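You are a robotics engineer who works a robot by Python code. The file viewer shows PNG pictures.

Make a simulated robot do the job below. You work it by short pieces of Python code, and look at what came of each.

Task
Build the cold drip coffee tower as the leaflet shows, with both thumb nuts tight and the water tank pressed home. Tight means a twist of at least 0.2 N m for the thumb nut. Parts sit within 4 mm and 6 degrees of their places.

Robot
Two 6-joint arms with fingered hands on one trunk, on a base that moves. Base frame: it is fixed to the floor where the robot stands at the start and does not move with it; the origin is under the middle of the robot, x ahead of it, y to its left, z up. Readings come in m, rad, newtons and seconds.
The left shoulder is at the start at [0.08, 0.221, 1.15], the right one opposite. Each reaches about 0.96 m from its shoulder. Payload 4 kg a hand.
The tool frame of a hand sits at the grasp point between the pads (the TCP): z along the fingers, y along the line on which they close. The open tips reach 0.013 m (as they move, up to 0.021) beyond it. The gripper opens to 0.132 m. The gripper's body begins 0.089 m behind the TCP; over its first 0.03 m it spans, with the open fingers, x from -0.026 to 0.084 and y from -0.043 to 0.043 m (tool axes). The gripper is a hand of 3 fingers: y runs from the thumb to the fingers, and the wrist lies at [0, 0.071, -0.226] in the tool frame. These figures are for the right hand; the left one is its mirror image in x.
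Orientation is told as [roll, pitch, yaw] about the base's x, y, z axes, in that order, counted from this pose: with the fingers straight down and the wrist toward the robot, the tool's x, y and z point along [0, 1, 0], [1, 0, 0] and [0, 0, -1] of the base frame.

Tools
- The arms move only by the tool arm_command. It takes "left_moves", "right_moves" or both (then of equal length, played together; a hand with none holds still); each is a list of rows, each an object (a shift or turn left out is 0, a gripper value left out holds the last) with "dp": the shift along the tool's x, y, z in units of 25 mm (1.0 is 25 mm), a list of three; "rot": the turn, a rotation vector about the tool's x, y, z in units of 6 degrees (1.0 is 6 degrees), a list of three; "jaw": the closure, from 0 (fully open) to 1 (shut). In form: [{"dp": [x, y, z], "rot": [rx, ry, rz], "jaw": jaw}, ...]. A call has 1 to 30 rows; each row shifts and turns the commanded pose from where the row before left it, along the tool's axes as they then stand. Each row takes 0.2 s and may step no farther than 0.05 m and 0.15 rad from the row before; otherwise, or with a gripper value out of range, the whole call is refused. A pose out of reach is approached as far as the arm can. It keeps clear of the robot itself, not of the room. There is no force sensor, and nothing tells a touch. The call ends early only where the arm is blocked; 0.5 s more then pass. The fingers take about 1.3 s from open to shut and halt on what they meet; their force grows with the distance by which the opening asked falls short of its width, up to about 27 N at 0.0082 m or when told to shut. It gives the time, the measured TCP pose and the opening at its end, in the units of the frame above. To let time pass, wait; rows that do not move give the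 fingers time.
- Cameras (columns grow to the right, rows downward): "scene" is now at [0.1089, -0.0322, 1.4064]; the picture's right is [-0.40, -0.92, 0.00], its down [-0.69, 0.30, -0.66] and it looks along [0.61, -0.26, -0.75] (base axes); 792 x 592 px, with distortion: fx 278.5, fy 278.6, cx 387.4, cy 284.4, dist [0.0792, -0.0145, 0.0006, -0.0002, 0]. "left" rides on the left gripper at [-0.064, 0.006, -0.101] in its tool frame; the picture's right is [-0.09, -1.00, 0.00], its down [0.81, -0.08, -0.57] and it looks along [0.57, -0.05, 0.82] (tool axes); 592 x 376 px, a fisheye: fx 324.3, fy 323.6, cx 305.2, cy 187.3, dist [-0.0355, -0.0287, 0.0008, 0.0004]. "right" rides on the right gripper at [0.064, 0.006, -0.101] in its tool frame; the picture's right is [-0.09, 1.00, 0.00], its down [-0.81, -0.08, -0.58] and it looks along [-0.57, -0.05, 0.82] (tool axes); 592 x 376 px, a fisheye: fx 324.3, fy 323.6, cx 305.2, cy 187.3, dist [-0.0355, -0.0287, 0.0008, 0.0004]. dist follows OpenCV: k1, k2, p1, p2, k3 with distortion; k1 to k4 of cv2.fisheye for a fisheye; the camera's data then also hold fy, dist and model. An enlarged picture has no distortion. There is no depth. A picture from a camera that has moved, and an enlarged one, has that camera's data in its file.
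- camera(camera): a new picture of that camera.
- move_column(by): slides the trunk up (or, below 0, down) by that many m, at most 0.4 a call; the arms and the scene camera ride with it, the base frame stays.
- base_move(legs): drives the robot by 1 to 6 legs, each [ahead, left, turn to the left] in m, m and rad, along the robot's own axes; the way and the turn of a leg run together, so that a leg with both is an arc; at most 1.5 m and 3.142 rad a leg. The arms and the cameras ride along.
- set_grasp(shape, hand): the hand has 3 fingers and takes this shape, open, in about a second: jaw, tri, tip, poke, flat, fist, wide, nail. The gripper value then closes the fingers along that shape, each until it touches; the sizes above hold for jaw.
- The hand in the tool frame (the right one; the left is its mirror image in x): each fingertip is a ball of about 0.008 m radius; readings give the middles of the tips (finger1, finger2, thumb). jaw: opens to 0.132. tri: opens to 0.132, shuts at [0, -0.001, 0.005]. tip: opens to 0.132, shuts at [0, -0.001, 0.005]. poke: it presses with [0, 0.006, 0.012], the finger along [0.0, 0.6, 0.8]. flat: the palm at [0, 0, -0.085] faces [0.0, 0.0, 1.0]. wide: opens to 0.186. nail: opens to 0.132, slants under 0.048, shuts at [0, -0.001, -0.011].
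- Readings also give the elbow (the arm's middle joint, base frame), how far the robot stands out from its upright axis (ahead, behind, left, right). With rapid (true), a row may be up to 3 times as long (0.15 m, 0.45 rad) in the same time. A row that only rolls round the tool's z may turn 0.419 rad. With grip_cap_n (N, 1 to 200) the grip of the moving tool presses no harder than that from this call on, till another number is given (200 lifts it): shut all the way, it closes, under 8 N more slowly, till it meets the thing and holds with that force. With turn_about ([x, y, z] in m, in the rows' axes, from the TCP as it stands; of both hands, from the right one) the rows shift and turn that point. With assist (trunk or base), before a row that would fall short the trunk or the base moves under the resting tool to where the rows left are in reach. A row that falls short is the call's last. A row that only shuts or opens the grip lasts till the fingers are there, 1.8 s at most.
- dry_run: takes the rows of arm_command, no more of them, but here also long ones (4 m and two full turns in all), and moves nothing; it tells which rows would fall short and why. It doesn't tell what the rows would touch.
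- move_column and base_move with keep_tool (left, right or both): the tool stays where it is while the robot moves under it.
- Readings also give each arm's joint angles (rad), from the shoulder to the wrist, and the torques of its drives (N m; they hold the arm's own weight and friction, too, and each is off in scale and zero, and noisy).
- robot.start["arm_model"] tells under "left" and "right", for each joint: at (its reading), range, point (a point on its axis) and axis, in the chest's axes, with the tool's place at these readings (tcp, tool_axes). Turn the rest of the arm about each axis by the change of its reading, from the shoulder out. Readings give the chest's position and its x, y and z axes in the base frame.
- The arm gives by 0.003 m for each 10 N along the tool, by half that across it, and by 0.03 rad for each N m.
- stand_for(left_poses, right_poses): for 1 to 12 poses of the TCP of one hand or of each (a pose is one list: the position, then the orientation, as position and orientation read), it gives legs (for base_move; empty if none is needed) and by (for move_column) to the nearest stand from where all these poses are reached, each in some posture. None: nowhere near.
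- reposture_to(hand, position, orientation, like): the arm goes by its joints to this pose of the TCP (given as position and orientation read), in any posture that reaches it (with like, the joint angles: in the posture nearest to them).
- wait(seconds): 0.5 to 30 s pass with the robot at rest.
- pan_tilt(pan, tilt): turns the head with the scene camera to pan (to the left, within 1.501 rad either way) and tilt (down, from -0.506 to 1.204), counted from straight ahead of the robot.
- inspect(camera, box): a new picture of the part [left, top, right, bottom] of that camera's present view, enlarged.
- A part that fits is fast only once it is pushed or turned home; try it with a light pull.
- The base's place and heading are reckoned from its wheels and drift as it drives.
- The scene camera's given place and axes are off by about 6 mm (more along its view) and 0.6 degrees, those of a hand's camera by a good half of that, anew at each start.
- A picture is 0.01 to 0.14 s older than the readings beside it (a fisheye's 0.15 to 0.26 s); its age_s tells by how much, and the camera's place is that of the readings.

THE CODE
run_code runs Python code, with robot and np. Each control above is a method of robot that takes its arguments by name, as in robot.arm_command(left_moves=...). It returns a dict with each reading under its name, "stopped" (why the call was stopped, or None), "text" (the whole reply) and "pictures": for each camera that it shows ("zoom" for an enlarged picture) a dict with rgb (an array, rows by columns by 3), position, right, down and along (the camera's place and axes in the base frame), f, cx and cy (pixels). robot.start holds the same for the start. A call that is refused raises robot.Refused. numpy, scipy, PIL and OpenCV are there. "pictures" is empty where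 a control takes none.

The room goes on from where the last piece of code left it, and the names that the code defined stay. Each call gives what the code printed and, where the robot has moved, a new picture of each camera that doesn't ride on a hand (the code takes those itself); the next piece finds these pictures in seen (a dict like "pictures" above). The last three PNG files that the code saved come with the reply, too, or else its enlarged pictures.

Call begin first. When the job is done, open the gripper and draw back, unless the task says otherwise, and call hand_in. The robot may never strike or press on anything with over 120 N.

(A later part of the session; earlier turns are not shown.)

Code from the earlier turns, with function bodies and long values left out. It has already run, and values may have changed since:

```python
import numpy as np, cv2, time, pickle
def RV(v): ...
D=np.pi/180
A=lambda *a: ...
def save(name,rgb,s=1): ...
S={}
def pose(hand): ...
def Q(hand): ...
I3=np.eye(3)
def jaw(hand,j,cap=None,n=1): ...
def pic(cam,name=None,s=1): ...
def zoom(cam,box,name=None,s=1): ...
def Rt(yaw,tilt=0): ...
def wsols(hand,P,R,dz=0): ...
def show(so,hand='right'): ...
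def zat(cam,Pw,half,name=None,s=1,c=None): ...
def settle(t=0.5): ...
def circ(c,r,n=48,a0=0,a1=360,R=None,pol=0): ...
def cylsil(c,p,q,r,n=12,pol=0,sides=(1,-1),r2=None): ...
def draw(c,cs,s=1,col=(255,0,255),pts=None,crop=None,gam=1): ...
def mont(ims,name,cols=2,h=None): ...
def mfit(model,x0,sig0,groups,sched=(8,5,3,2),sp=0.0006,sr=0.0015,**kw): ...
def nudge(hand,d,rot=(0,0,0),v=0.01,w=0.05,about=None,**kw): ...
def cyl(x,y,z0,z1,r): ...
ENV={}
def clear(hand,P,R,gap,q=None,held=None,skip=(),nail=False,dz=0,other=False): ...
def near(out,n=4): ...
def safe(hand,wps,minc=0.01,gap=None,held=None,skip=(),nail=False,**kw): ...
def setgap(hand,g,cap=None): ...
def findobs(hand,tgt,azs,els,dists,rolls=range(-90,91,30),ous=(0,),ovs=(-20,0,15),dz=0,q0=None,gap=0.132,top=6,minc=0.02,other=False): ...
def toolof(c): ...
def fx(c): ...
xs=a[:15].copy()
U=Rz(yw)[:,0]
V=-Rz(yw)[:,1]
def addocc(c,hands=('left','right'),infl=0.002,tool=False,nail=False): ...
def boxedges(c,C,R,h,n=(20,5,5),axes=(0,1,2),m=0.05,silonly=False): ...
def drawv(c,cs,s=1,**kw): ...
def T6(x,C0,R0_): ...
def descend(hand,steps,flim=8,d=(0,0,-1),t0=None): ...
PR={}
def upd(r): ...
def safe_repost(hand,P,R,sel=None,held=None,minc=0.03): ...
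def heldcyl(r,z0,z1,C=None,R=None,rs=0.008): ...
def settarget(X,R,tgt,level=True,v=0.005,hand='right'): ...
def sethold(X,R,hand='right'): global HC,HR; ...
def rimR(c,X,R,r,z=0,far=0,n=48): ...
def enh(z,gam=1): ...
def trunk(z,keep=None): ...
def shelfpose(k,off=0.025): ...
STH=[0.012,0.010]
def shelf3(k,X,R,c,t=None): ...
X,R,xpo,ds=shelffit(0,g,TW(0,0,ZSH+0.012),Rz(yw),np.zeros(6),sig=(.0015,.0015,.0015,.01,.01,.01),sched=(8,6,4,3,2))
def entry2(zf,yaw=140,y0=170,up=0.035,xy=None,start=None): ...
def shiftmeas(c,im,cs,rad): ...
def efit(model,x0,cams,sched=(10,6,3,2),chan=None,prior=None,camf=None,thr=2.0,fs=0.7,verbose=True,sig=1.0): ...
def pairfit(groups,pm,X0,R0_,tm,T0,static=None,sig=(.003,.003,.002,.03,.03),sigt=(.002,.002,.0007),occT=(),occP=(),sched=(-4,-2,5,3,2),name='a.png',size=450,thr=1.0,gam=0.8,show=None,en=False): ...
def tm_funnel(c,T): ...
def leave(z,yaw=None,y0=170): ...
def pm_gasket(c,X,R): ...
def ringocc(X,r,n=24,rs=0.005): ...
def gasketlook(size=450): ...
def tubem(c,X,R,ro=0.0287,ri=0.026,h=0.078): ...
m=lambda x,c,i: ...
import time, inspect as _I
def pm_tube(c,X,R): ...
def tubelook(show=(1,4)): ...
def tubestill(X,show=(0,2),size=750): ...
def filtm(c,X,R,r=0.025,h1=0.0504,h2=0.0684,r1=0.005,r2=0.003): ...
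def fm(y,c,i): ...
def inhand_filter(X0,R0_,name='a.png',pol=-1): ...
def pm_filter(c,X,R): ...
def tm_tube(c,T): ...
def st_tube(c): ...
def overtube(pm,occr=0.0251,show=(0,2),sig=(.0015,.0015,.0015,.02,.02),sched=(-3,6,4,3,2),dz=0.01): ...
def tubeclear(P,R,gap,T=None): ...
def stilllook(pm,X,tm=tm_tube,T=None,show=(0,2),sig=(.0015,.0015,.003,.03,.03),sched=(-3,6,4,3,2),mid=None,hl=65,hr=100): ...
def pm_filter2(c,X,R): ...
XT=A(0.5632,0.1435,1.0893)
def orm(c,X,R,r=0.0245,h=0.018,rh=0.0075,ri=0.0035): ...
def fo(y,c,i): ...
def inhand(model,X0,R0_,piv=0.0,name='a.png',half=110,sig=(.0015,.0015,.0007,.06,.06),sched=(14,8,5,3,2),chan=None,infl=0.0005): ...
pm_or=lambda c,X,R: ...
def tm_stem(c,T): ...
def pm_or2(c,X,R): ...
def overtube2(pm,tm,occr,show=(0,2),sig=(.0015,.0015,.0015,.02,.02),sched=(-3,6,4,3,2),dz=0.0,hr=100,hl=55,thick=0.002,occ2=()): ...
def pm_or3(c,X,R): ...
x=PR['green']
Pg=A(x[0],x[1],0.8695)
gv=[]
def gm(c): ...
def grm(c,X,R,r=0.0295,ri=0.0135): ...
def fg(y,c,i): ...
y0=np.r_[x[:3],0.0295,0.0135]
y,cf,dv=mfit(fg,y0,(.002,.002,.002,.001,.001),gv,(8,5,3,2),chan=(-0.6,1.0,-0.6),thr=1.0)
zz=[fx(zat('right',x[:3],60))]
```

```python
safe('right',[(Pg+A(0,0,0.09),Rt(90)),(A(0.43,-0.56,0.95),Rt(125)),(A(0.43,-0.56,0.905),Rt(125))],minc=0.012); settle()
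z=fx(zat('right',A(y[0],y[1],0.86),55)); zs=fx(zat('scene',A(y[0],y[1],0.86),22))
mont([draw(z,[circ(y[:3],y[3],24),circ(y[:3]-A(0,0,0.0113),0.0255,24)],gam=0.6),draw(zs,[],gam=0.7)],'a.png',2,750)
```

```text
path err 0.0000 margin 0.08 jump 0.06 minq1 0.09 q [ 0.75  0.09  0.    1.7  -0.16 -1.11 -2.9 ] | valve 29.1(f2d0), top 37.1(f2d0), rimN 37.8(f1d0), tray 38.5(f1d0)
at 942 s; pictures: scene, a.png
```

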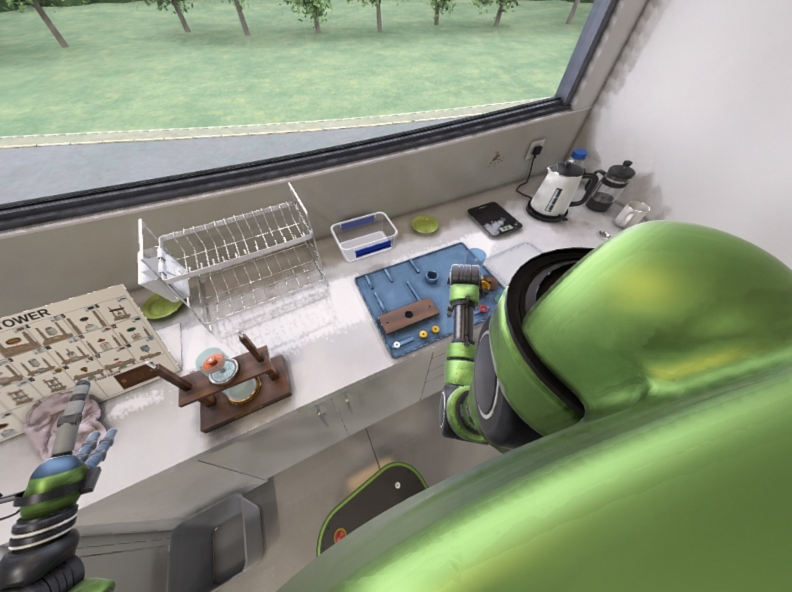

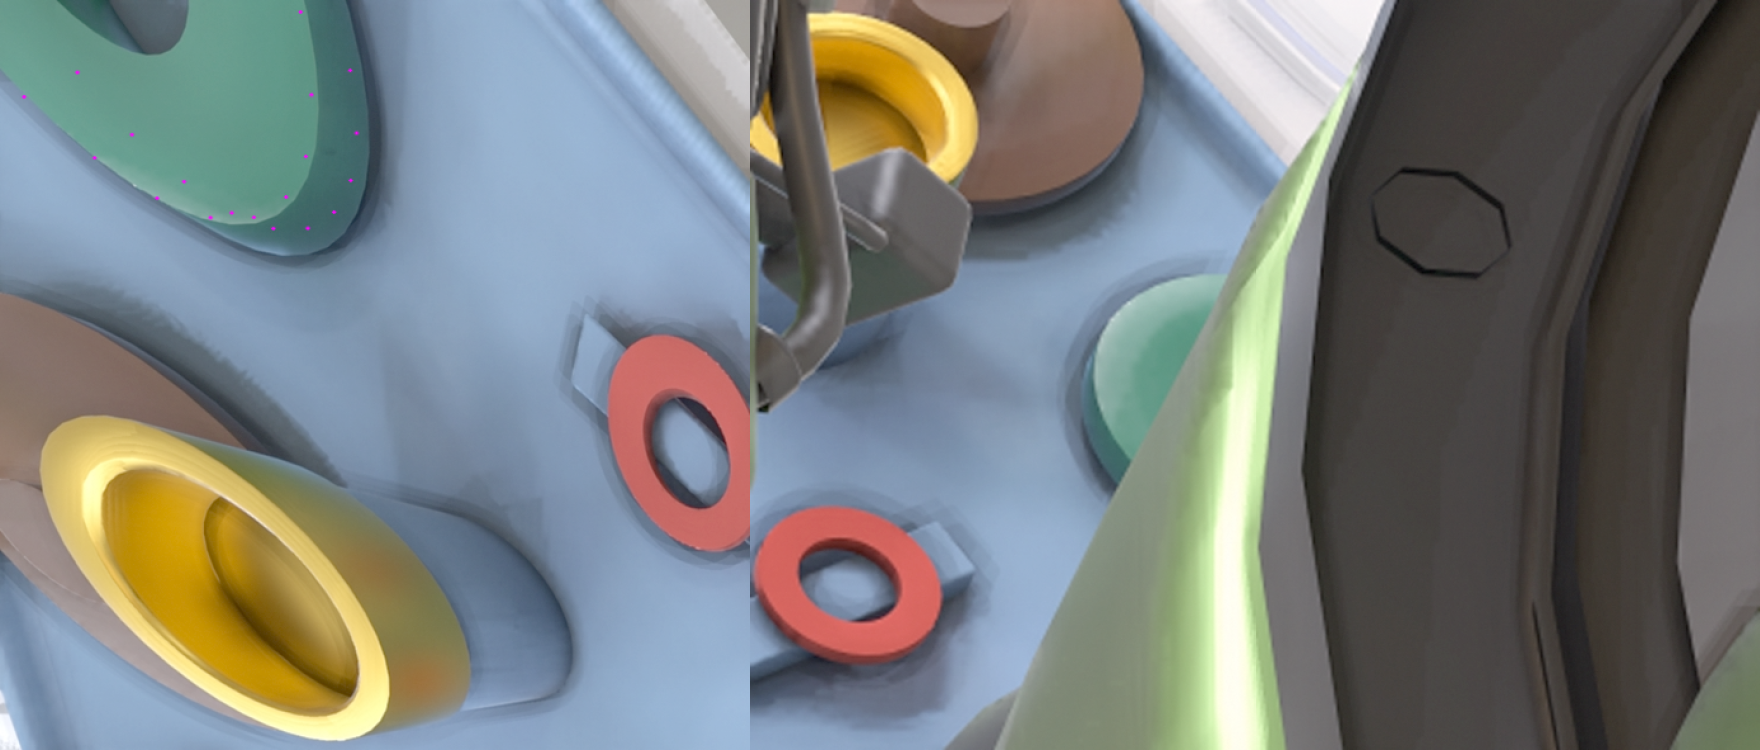

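```python
Rg=Rt(88)@RV([-0.035,0,0])
print('thumb/finger heights',(Rg@A(0,-0.015,0.0039))[2],(Rg@A(0,0.015,0.0055))[2])
Pg=A(y[0],y[1],0.869)+np.r_[Rt(88)[:2,1],0]*0.0208
setgap('right',0.023)
print(near(clear('right',Pg,Rg,0.023,skip=('green',)),6))
safe('right',[(A(0.43,-0.56,0.96),Rt(125)),(Pg+A(0,0,0.09),Rg),(Pg+A(0,0,0.02),Rg)],minc=0.008); settle()
z1=addocc(fx(zat('right',y[:3],130)),('right',),infl=0.0005)
y1=efit(fg,y,[z1],(8,5,3,2),prior=(.002,.002,.0003,.0002,.0002),chan=(-0.6,1.0,-0.6),thr=1.0); print(y1,(y1-y)*1000)
p,R=toolof(z1); print('lid in tool',R.T@(y1[:3]-p)*1000, S['right_fingertips'])
save('a.png',drawv(z1,fg(y1,z1,0)))
```

```text
thumb/finger heights -0.004422504312906648 -0.004971738774814144
tray 1.8(thd0), counter 4.3(thd0), rimN 6.0(f1d0), oring 17.5(f2m0), rimR 26.2(thm0), valve 30.8(f2m0)
path err 0.0000 margin 0.07 jump 0.05 minq1 0.10 q [ 1.01  0.39  0.    1.25 -0.4  -1.1  -2.46] | green 11.1(thd0), rimN 18.5(f1d0), tray 21.8(thd0), counter 24.3(thd0)
fit: inliers ['50/72 0.59']
[ 0.361  -0.7479  0.8648  0.0294  0.0139] [ 0.0599 -0.722  -0.0121  0.0557 -0.1772]
lid in tool [  0.4295 -21.729   22.3587] [[0.013, 0.0198, 0.0053], [-0.0117, 0.0204, 0.0048], [-0.0003, -0.0214, 0.0043]]
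at 947 s; pictures: scene, a.png
```

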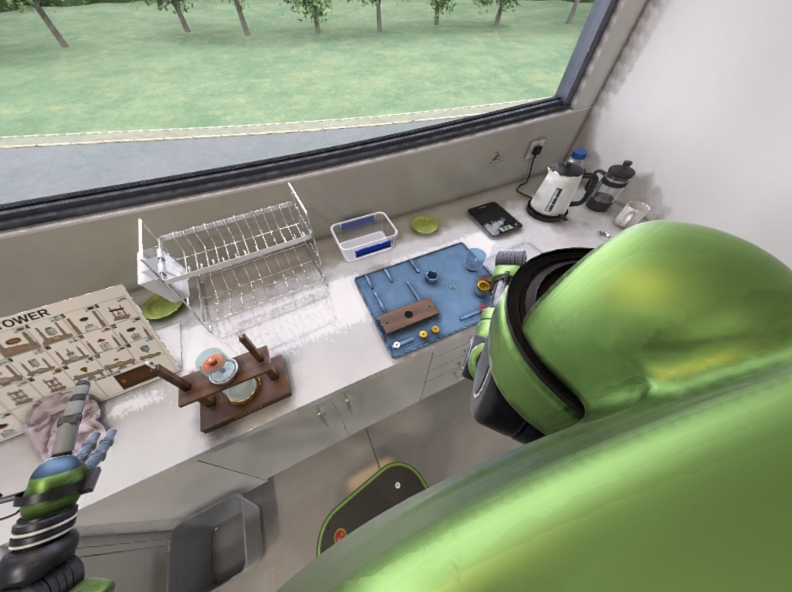

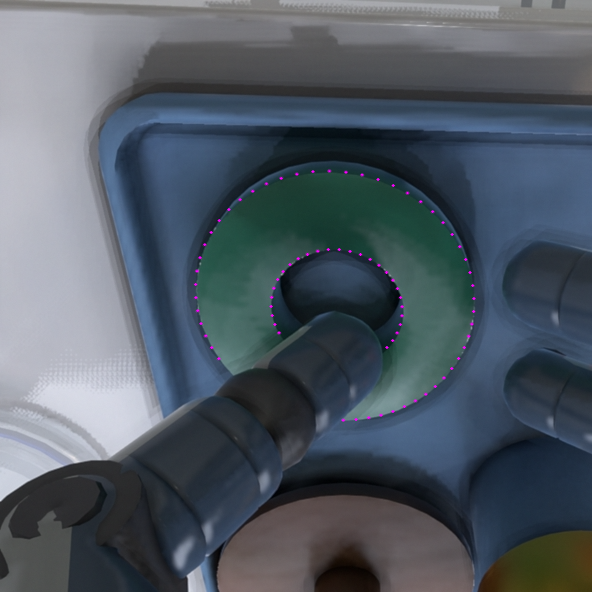

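```python
nudge('right',[0,0,-0.014],v=0.004); settle(); print(pose('right')[0])
tot,F=descend('right',[0.002,0.0015,0.001,0.001,0.001,0.001],flim=1.8); print(pose('right')[0])
z1=addocc(fx(zat('right',y[:3],130)),('right',),infl=0.0005)
y1=efit(fg,y,[z1],(8,5,3,2),prior=(.002,.002,.0003,.0002,.0002),chan=(-0.6,1.0,-0.6),thr=1.0); print(y1,(y1-y)*1000)
p,R=toolof(z1); print('lid in tool',R.T@(y1[:3]-p)*1000, S['right_fingertips'])
save('a.png',drawv(z1,fg(y1,z1,0)))
```

```text
[ 0.3628 -0.7263  0.8734]
cmd 2.0 moved [ 1.4  0.2 -1.6] F [-0.3 -0.2  0.3] gap 0.0247
cmd 3.5 moved [ 1.4 -1.  -3. ] F [-0.   0.7  1.1] gap 0.0247
cmd 4.5 moved [ 0.3  1.5 -4.4] F [-0.2  0.1  0.6] gap 0.0247
cmd 5.5 moved [ 0.4  1.6 -4.3] F [-0.5 -0.6  4.3] gap 0.0230
[ 0.3632 -0.7247  0.8691]
fit: inliers ['49/75 0.53']
[ 0.3617 -0.7463  0.865   0.0296  0.0141] [ 0.8139  0.8611  0.134   0.22   -0.0528]
lid in tool [  0.0394 -20.8185   3.7861] [[0.013, 0.0198, 0.0053], [-0.0117, 0.0204, 0.0048], [-0.0003, -0.0214, 0.0043]]
at 954 s; pictures: scene, a.png
```

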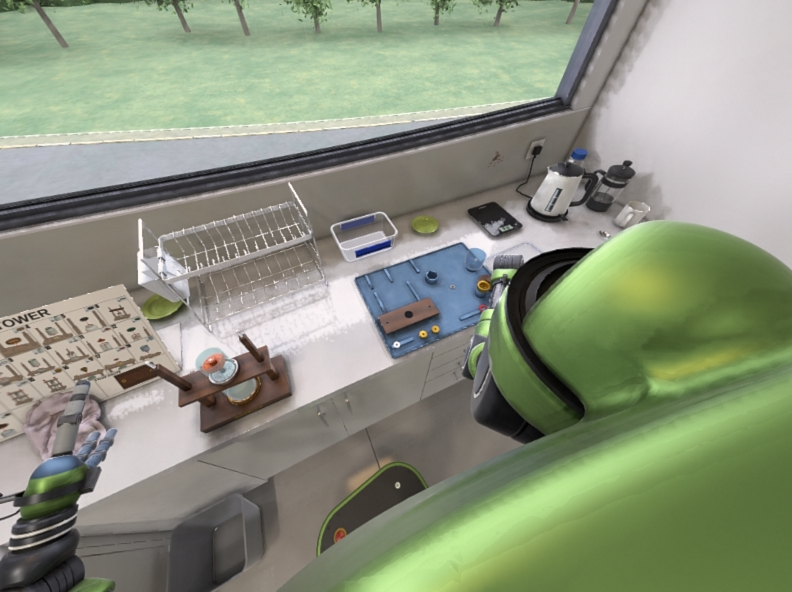

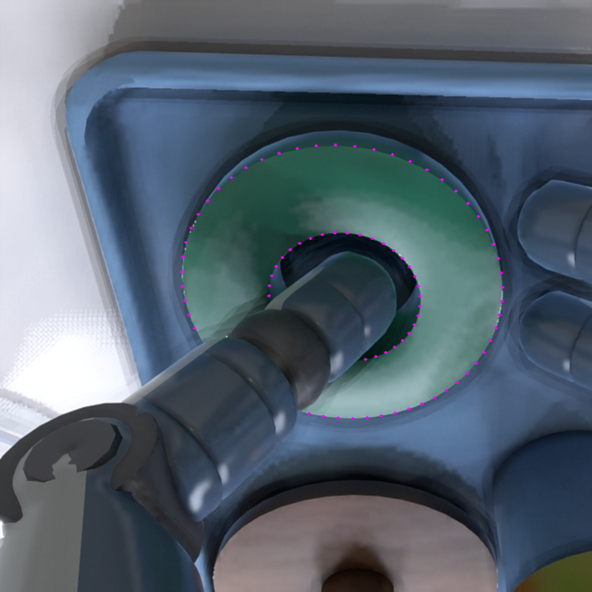

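```python
nudge('right',[0,0,0.0008],v=0.002); settle()
jaw('right',1.0,7); settle(); print(S['right_finger_gap'],S['right_fingertips'])
pg,Rgg=toolof(pic('right')); X0=Rgg.T@(A(y1[0],y1[1],0.8648)-pg); RU=Rgg.T.copy()
def pm_gr(c,X,R): return grm(c,X,R,0.0295,0.0141)+[rimR(c,X,R,0.0295,-0.008,far=-1,n=60)]
HC,HR=inhand(pm_gr,X0,RU,half=140,sched=(8,5,3,2),name=None)
nudge('right',[0,0,0.006],v=0.002); settle(); print(S['right_finger_gap'],S['right_fingertips'])
HC,HR=inhand(pm_gr,HC,HR,half=140)
```

```text
0.0094 [[0.0118, 0.0111, 0.0051], [-0.0116, 0.0106, 0.005], [-0.0007, -0.0143, 0.0035]]
fit: inliers ['74/77 0.25']
in tool [ -1.3779 -21.4839   2.8786] pivot [ -1.3779 -21.4839   2.8786] lean deg [-0.55 -2.46]
0.0093 [[0.0113, 0.0122, 0.005], [-0.0116, 0.0106, 0.005], [-0.0007, -0.0143, 0.0035]]
fit: inliers ['77/79 0.18']
in tool [ -1.2339 -21.3761   2.7935] pivot [ -1.2339 -21.3761   2.7935] lean deg [-1.63 -2.22]
at 958 s; pictures: scene, a.png
```

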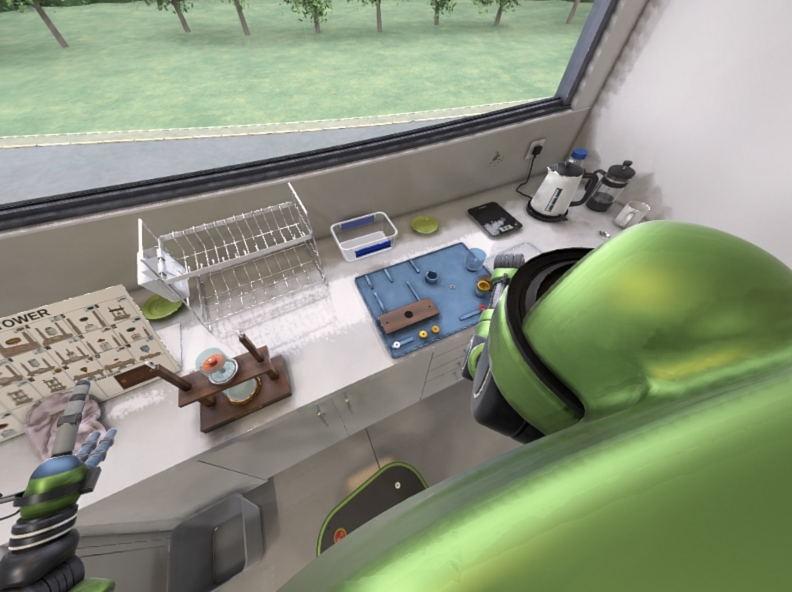

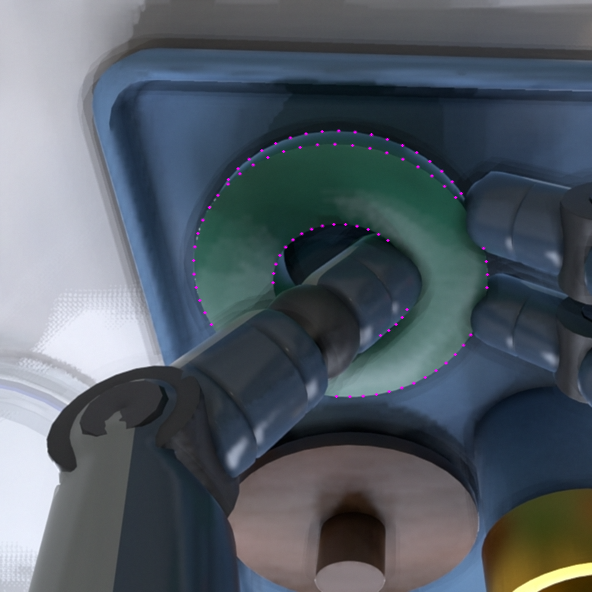

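```python
ENV.pop('green',None)
nudge('right',[0,0,0.015],v=0.004); settle(); upd(robot.wait(seconds=1.5))
HC,HR=inhand(pm_gr,HC,HR,half=140,name=None,sched=(8,5,3,2))
hc=heldcyl(0.0295,-0.012,0,rs=0.005)
p,R=pose('right')
safe('right',[(p+A(0,0,0.06),R),(A(0.45,-0.6,0.97),Rt(110))],held=hc,minc=0.01,v=0.02,w=0.06)
trunk(1.56,'left'); settle()
HC,HR=inhand(pm_gr,HC,HR,half=140,name=None,sched=(8,5,3,2))
wps=entry2(1.0893+0.008,yaw=142,up=0.018,xy=XT[:2],start=A(0.58,-0.38,1.11))
safe('right',wps[:4],held=hc,minc=0.012,v=0.025,w=0.08); safe('right',wps[4:],held=hc,minc=0.008,v=0.015,w=0.06); settle()
def pm_gr2(c,X,R):
    if c['cam']=='right': return pm_gr(c,X,R)
    return [rimR(c,X,R,0.0295,0,far=0,n=60),rimR(c,X,R,0.0295,-0.008,far=-1,n=60),rimR(c,X,R,0.0141,0,far=1,n=30)]+cylsil(c,X-R[:,2]*0.007,X-R[:,2]*0.001,0.0295,4)
DST=np.zeros(2)
Xf,Rf,Tf=overtube2(pm_gr2,tm_tube,0.0295,thick=0.012,hr=130)
sethold(Xf,Rf); print(HC,(-HR[:2,2]/D))
```

```text
fit: inliers ['68/73 0.21']
in tool [ -1.4148 -21.7421   3.4936] pivot [ -1.4148 -21.7421   3.4936] lean deg [-0.92 -0.2 ]
path err 0.0000 margin 0.33 jump 0.06 minq1 0.25 q [ 0.74  0.25  0.    1.69 -0.32 -1.31 -2.67] | valve 31.1(held), rimN 31.6(held), rimR 35.3(held), tray 38.4(held)
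fit: inliers ['70/74 0.24']
in tool [ -1.6826 -21.8531   3.9263] pivot [ -1.6826 -21.8531   3.9263] lean deg [-1.28 -0.16]
path err 0.0000 margin 0.17 jump 0.08 minq1 0.00 q [-0.92  0.46  0.    1.54 -0.7  -1.78 -2.04] | tube 29.0(held), PR2 72.5(held), PL2 77.3(held), PR3 78.1(thp0)
path err 0.0000 margin 0.24 jump 0.07 minq1 0.49 q [-0.8   0.63  0.    1.25 -0.71 -1.76 -1.87] | tube 14.1(held), PL2 44.9(f2m0), PR2 48.0(held), PL3 51.6(f2m0)
fit: inliers ['139/192 0.46', '237/311 0.50', '106/154 0.67', '319/369 0.37']
cams [[-0.1, -1.5, 0.6], [-0.4, 0.4, 0.4]] target u,v -0.16 -0.02 z 1.0893
off u,v,z mm [-2.16 -0.87 26.62] lean toward u,v deg [0.81 1.01]
[-0.     -0.0225  0.0026] [-0.5222  0.0436]
at 979 s; pictures: scene, a.png
```

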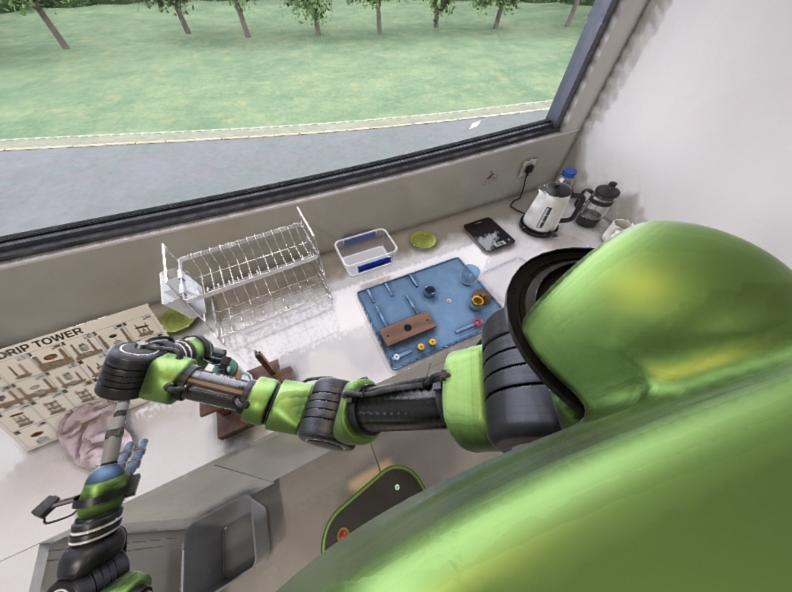

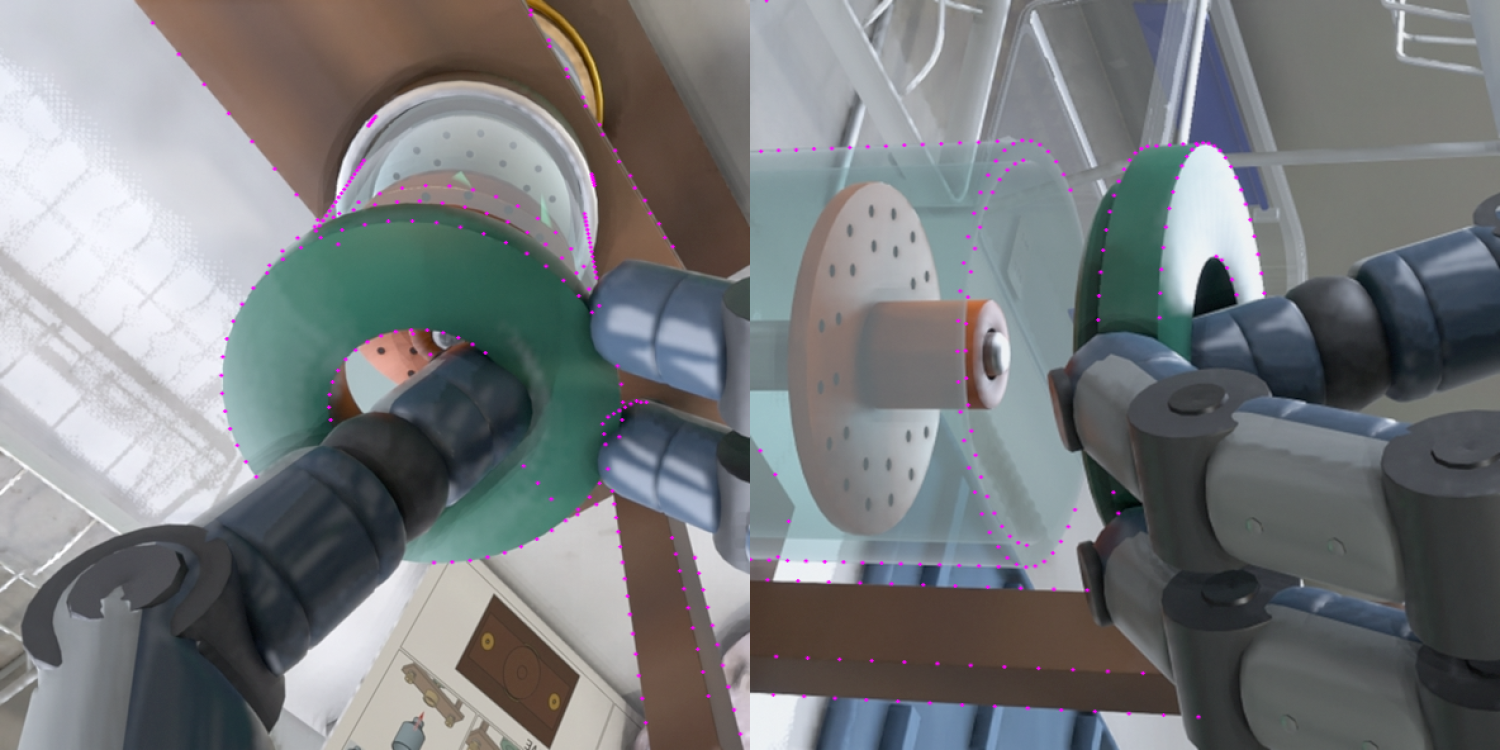

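```python
settarget(Xf,Rf,Tf+A(0,0,0.0145),v=0.003)
Xf,Rf,Tf=overtube2(pm_gr2,tm_tube,0.0295,thick=0.012,hr=130,sched=(6,4,3,2),sig=(.001,.001,.001,.02,.02))
sethold(Xf,Rf); print(HC,(-HR[:2,2]/D))
```

```text
fit: inliers ['140/172 0.37', '231/281 0.43', '68/104 0.65', '274/335 0.46']
cams [[-0.8, -1.1, 1.1], [-0.6, 0.1, 0.2]] target u,v -0.12 -0.15 z 1.0894
off u,v,z mm [-0.06  0.91 13.96] lean toward u,v deg [-0.63 -0.16]
[-0.0003 -0.022   0.0029] [-1.1434  0.2782]
at 981 s; pictures: scene, a.png
```

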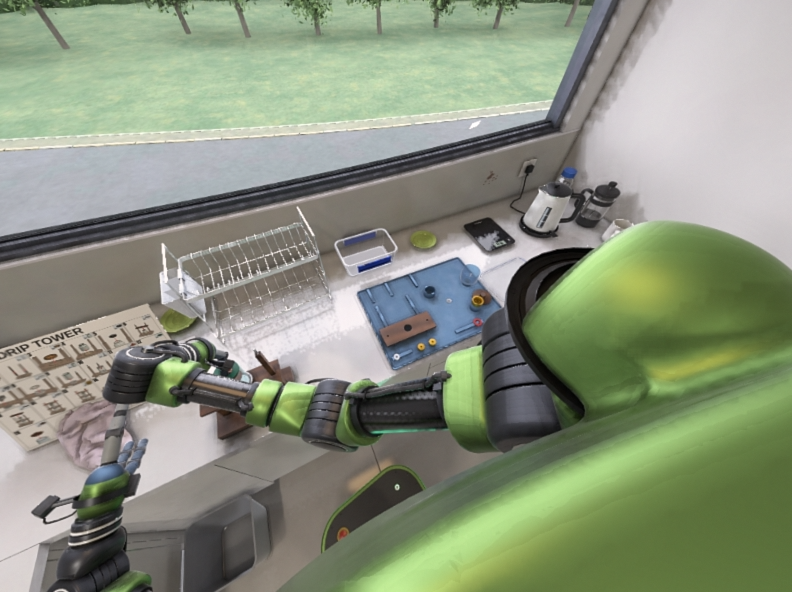

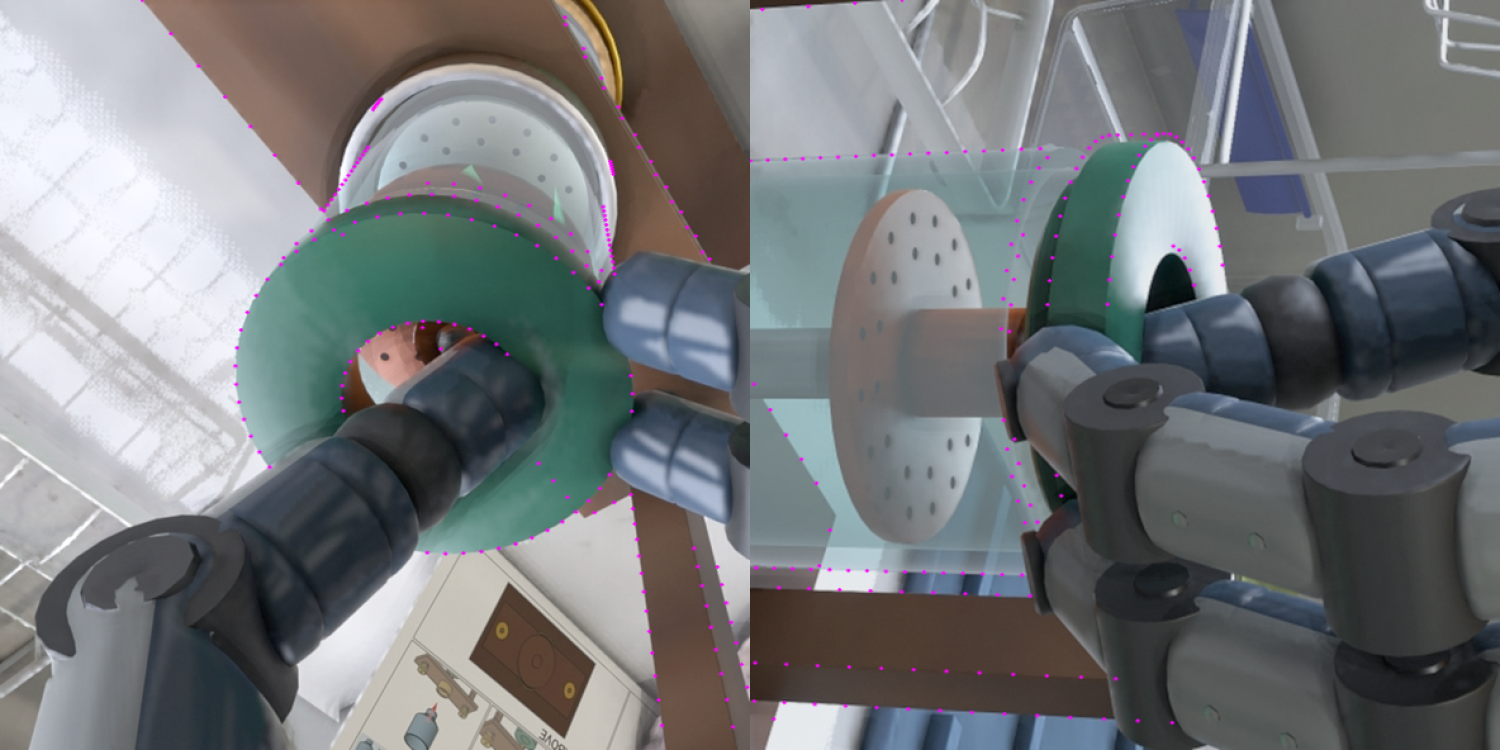

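```python
nudge('right',U*0.0004-V*0.0005+A(0,0,-0.001),v=0.002); settle()
tot,F=descend('right',[0.0015,0.0015,0.0015,0.001,0.001],flim=1.8)
Xf,Rf,Tf=overtube2(pm_gr2,tm_tube,0.0295,thick=0.008,hr=130,sched=(8,6,4,3,2),sig=(.001,.001,.001,.03,.03))
sethold(Xf,Rf); print(HC,(-HR[:2,2]/D))
```

```text
cmd 1.5 moved [-0.6 -0.4 -1.6] F [ 0.2 -0.1 -0.6] gap 0.0085
cmd 3.0 moved [-1.4 -0.2 -3.4] F [ 0.2 -0.  -0.4] gap 0.0085
cmd 4.5 moved [-0.3  1.6 -5.3] F [-0.3  0.1 -0. ] gap 0.0085
cmd 5.5 moved [ 0.   0.3 -6.2] F [-0.   0.1 -0.6] gap 0.0085
cmd 6.5 moved [ 0.5  0.6 -6.6] F [-0.2 -0.4  0.8] gap 0.0085
fit: inliers ['146/179 0.32', '226/286 0.39', '64/94 0.69', '265/317 0.42']
cams [[-1.2, -1.2, 1.0], [-0.8, -0.0, 0.1]] target u,v 0.11 -0.04 z 1.0894
off u,v,z mm [0.77 0.23 7.69] lean toward u,v deg [-0.2   0.22]
[-0.     -0.0217  0.0029] [-0.4752  0.4064]
at 987 s; pictures: scene, a.png
```

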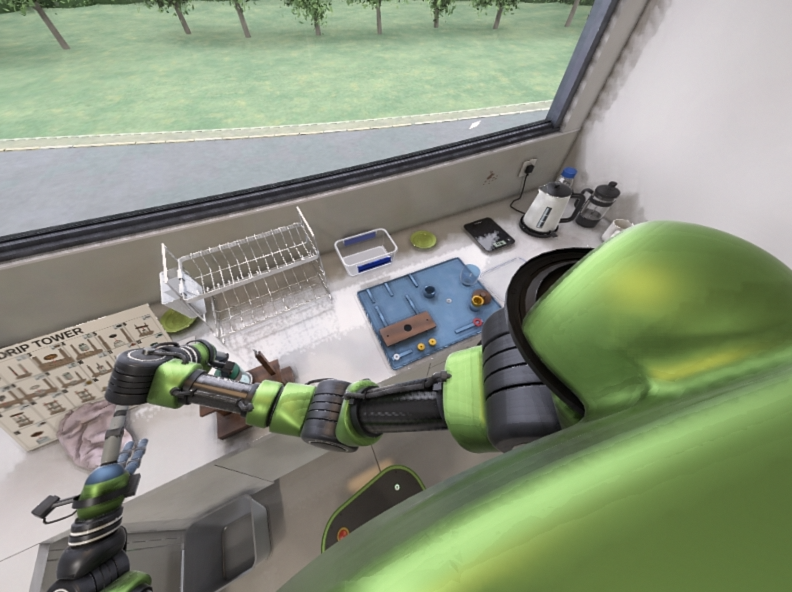

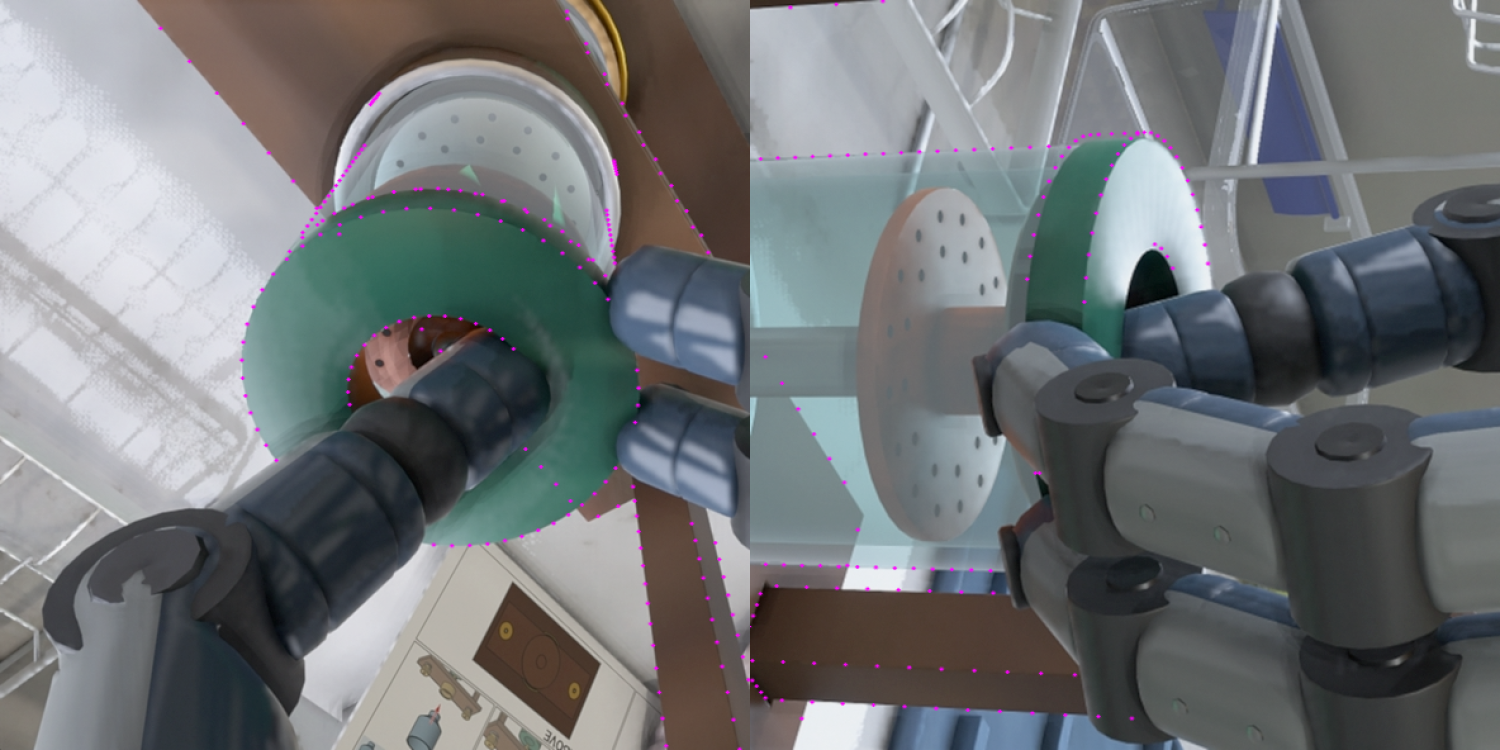

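```python
nudge('right',[0,0,0.0004],v=0.002); setgap('right',0.021); settle()
nudge('right',[0,0,0.012],v=0.003); nudge('right',[0,0,0.025],v=0.008); setgap('right',0.08); settle()
def pm_gr3(c,X,R): return [rimR(c,X,R,0.0293,0,far=0,n=60),rimR(c,X,R,0.0293,-0.008,far=-1,n=60),rimR(c,X,R,0.0141,0,far=0,n=30)]+cylsil(c,X-R[:,2]*0.007,X-R[:,2]*0.001,0.0293,4)
XG,RG,Tf=stilllook(pm_gr3,XT+A(0,0,0.0078),tm=lambda c,T:cylsil(c,T-A(0,0,0.06),T-A(0,0,0.003),0.0288,20),sched=(6,4,3,2),sig=(.001,.001,.001,.02,.02),mid=XT-A(0,0,0.01))
```

```text
fit: inliers ['206/253 0.46', '327/388 0.46', '185/239 0.49', '386/425 0.34']
cams [[-1.1, -1.6, 0.9], [-0.8, 0.3, 0.6]] target u,v -0.19 -0.20 z 1.0893
off u,v,z mm [ 0.72 -0.09  8.14] lean toward u,v deg [ 0.02 -0.01]
[0.5628 0.1441 1.0974] [0.5628 0.1434 1.0893]
at 993 s; pictures: scene, a.png
```

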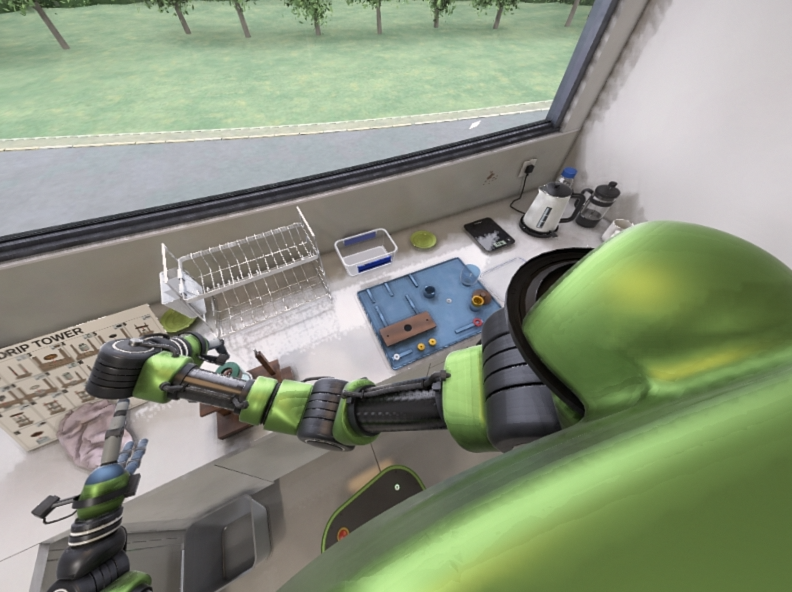

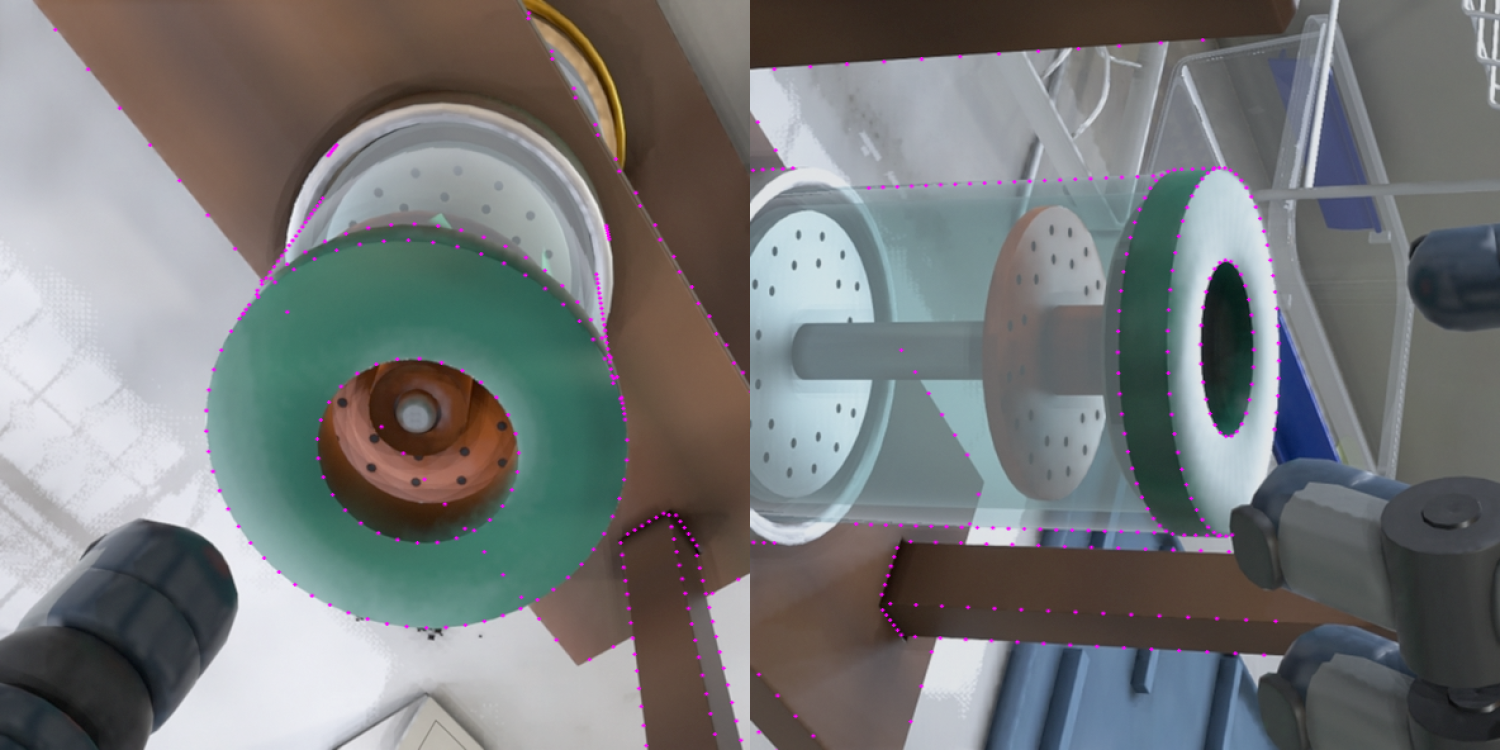

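```python
ENV['tube']=cyl(XT[0],XT[1],1.0104,1.0975,0.0295)
setgap('right',0.05); leave(1.145)
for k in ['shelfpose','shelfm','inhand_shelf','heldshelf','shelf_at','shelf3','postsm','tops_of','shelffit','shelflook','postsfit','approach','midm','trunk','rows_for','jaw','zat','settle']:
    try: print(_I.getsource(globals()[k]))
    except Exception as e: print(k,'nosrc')
print(xs,xpo)
```

```text
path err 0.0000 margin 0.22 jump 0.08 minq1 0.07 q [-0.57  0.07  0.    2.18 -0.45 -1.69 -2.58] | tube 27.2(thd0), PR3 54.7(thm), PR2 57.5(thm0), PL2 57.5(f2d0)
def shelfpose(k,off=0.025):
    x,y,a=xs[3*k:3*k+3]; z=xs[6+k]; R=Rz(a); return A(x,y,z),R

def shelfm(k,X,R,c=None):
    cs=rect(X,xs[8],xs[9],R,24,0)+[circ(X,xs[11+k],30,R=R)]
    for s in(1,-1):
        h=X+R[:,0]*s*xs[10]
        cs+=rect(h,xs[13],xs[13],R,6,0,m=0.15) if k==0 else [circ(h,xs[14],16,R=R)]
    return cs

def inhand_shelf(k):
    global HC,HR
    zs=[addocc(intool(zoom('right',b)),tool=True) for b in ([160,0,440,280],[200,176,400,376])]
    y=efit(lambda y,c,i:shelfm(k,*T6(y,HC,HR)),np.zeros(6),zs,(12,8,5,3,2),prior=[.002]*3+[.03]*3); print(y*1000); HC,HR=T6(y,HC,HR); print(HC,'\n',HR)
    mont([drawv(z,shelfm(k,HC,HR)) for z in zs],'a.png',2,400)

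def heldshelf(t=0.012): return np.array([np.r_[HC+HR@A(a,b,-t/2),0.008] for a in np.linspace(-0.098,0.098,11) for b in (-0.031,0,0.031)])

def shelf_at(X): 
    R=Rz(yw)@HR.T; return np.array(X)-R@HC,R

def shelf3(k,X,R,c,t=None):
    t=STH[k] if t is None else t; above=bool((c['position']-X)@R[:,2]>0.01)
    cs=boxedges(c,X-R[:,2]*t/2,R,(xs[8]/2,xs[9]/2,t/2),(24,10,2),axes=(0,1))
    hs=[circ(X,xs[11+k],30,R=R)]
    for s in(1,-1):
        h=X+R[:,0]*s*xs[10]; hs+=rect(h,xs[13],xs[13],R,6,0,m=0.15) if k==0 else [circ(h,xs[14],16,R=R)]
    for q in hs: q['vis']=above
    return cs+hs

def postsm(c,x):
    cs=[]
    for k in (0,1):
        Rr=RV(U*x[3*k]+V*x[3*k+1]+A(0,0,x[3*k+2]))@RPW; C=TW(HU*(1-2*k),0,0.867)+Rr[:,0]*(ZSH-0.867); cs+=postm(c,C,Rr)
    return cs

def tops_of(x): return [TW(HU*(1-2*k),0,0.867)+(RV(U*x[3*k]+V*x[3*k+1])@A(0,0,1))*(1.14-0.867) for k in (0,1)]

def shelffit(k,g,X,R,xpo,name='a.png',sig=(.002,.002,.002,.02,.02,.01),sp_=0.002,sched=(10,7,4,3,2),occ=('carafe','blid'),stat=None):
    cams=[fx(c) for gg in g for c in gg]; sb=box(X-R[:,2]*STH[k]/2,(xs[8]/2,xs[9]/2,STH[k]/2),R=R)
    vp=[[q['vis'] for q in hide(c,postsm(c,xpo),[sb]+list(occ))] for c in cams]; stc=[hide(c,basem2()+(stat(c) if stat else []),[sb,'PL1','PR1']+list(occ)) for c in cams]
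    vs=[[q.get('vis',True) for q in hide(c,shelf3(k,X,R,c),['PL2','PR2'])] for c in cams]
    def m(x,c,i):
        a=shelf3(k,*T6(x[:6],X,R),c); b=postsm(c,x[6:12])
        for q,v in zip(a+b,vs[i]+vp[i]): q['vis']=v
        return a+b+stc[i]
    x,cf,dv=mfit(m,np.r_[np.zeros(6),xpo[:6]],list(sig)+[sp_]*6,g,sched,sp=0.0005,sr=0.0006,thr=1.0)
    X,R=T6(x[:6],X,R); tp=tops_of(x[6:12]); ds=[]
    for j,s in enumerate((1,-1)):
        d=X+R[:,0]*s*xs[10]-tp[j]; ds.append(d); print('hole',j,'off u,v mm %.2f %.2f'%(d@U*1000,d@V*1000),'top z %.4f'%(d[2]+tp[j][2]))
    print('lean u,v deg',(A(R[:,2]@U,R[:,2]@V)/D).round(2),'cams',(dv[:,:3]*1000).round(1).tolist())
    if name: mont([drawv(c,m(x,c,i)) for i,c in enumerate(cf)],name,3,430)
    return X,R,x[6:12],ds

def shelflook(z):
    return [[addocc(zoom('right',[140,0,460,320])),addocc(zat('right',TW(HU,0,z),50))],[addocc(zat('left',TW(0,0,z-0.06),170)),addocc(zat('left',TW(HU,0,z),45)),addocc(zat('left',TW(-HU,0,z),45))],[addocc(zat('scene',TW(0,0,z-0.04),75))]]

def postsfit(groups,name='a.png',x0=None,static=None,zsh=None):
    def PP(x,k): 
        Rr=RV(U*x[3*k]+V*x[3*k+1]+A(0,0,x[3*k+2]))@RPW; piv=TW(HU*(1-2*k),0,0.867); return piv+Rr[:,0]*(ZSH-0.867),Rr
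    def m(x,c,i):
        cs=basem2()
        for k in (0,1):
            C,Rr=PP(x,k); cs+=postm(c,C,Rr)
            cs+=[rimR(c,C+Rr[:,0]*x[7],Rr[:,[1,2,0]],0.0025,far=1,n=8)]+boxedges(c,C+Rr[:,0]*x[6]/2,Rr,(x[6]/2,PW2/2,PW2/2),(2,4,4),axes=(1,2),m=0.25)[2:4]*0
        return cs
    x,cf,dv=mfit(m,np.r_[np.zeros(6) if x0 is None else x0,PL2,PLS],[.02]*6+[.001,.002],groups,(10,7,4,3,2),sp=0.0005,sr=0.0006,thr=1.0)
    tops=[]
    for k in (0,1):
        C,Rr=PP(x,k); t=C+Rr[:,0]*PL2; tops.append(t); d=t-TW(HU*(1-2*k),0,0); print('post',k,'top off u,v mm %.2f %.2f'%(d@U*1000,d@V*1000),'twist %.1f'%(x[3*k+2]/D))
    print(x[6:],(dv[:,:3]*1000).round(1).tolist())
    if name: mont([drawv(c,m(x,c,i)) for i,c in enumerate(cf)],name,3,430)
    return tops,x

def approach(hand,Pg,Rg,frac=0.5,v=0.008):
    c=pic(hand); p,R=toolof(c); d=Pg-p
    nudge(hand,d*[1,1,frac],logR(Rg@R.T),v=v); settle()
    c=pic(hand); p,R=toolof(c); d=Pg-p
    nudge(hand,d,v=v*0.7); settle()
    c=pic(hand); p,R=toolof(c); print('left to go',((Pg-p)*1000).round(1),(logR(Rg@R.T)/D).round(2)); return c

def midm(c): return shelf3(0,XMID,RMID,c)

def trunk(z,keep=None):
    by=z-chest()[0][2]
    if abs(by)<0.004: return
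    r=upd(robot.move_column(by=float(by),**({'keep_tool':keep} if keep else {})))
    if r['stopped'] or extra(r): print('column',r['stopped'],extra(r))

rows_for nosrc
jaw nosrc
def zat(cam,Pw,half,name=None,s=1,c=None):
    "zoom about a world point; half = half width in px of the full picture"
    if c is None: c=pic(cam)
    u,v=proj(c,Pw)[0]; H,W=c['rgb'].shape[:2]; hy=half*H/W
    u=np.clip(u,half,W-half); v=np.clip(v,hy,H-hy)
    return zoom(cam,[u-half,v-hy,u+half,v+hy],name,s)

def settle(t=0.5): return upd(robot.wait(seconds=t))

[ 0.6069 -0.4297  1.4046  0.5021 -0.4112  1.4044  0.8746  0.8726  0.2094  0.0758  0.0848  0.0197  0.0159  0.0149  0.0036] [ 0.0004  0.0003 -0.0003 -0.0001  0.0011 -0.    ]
at 999 s; pictures: scene
```

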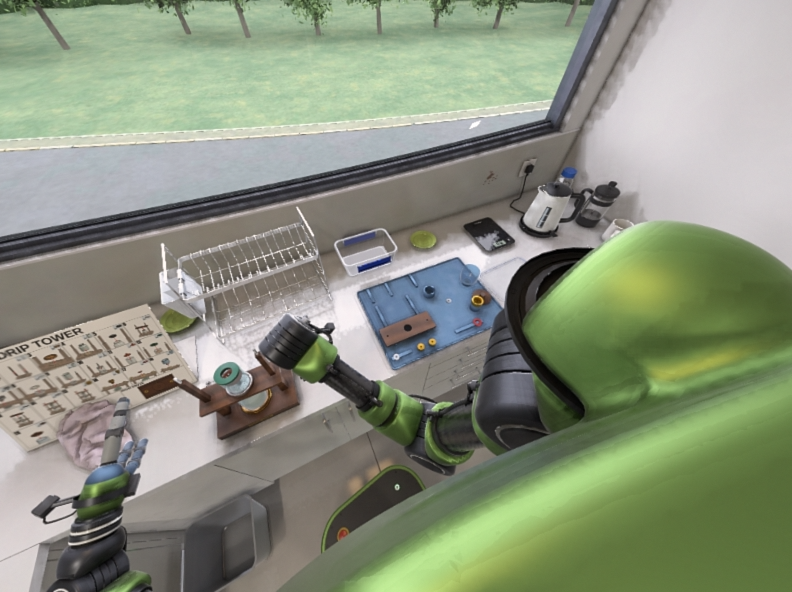

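```python
Xs,Rs=shelfpose(1); print(STH,Xs)
Rg=Rt(xs[5]/D+90)
safe('right',[(A(0.52,-0.33,1.13),Rt(140))],minc=0.02)
print(show(wsols('right',A(0.50,-0.42,1.13),Rt(-165))))
print(show(wsols('right',A(Xs[0],Xs[1],0.872),Rg)))
safe_repost('right',A(0.50,-0.42,1.13),Rt(-165),sel=lambda q:q[5]>0 and q[6]>0) if False else None
print(Q('right'))
```

```text
[0.012, 0.01] [ 0.5021 -0.4112  0.8726]
path err 0.0000 margin 0.29 jump 0.05 minq1 0.03 q [ 0.17  0.13  0.    2.06 -0.33 -1.56 -2.71] | PR2 123.0(thd), PR3 125.0(thm), midS 171.0(thd0), PR1 188.9(thd0)
[([0.56, 0.18, 0.0, 1.99, 0.49, -1.64, 2.49], 0.37), ([0.56, 0.18, 0.0, 1.99, -2.65, 1.64, -0.65], 0.21)]
[([0.48, 0.05, 0.0, 1.38, 0.28, -0.77, 2.7], 0.3)]
[ 0.169  0.124  0.     2.065 -0.337 -1.562 -2.71 ]
at 1002 s; pictures: scene
```

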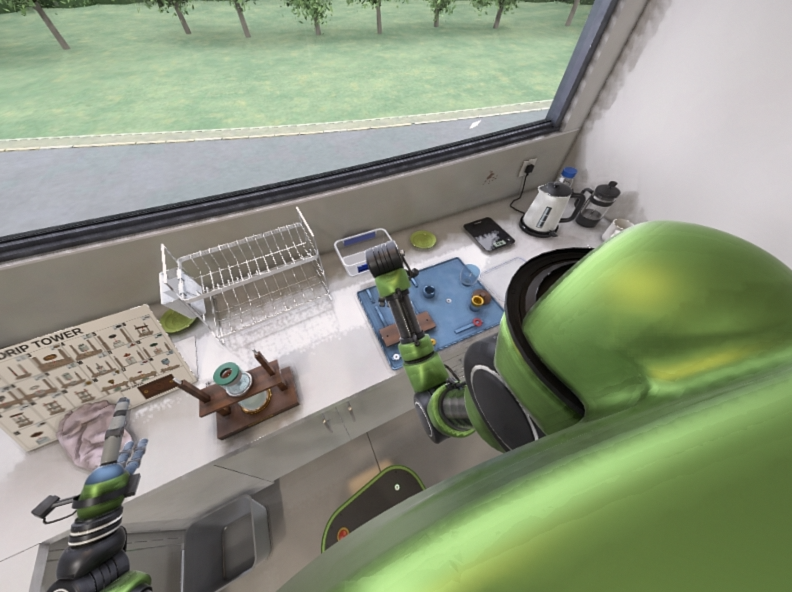

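```python
safe_repost('right',A(0.50,-0.42,1.13),Rt(-165),sel=lambda q:q[5]<0 and q[6]>0); print(Q('right'))
setgap('right',0.094)
Pg=A(Xs[0],Xs[1],0.8725)
print(near(clear('right',Pg,Rg,0.094,skip=('top',)),6))
safe('right',[(Pg+A(0,0,0.14),Rg),(Pg+A(0,0,0.05),Rg)],minc=0.01); settle()
zs=[addocc(zoom('right',b),('right',)) for b in ([160,0,440,280],[200,176,400,376])]
yy,cf,dv=mfit(lambda y,c,i:shelf3(1,*T6(y,Xs,Rs),c),np.zeros(6),[.002,.002,.0005,.002,.002,.01],[zs],(10,7,4,3,2),sp=0.0001,sr=0.0002); print(yy*1000)
Xs2,Rs2=T6(yy,Xs,Rs)
mont([drawv(c,shelf3(1,Xs2,Rs2,c)) for c in cf],'a.png',2,700)
```

```text
joint path | rack 141.1(f2d0), top 243.7(thd0), nut1 249.7(f2d0), nut2 251.8(f2d0)
[ 0.564  0.18   0.     1.991  0.489 -1.639  2.492]
tray 6.0(f1d0), counter 8.5(f1d0), nut1 12.5(f1d), nut2 35.7(f1d), rimN 51.5(f2d), washA 62.5(f2d0)
path err 0.0000 margin 0.18 jump 0.06 minq1 0.02 q [ 0.47  0.03  0.    1.55  0.24 -0.92  2.76] | top 39.6(f2d0), nut1 44.0(f1d0), tray 56.0(f1d0), nut2 57.0(f1d0)
fit: inliers ['94/95 0.16', '41/41 0.18']
[-1.3178  1.319   0.4112  0.8247  0.1553 -1.1435]
at 1012 s; pictures: scene, a.png
```

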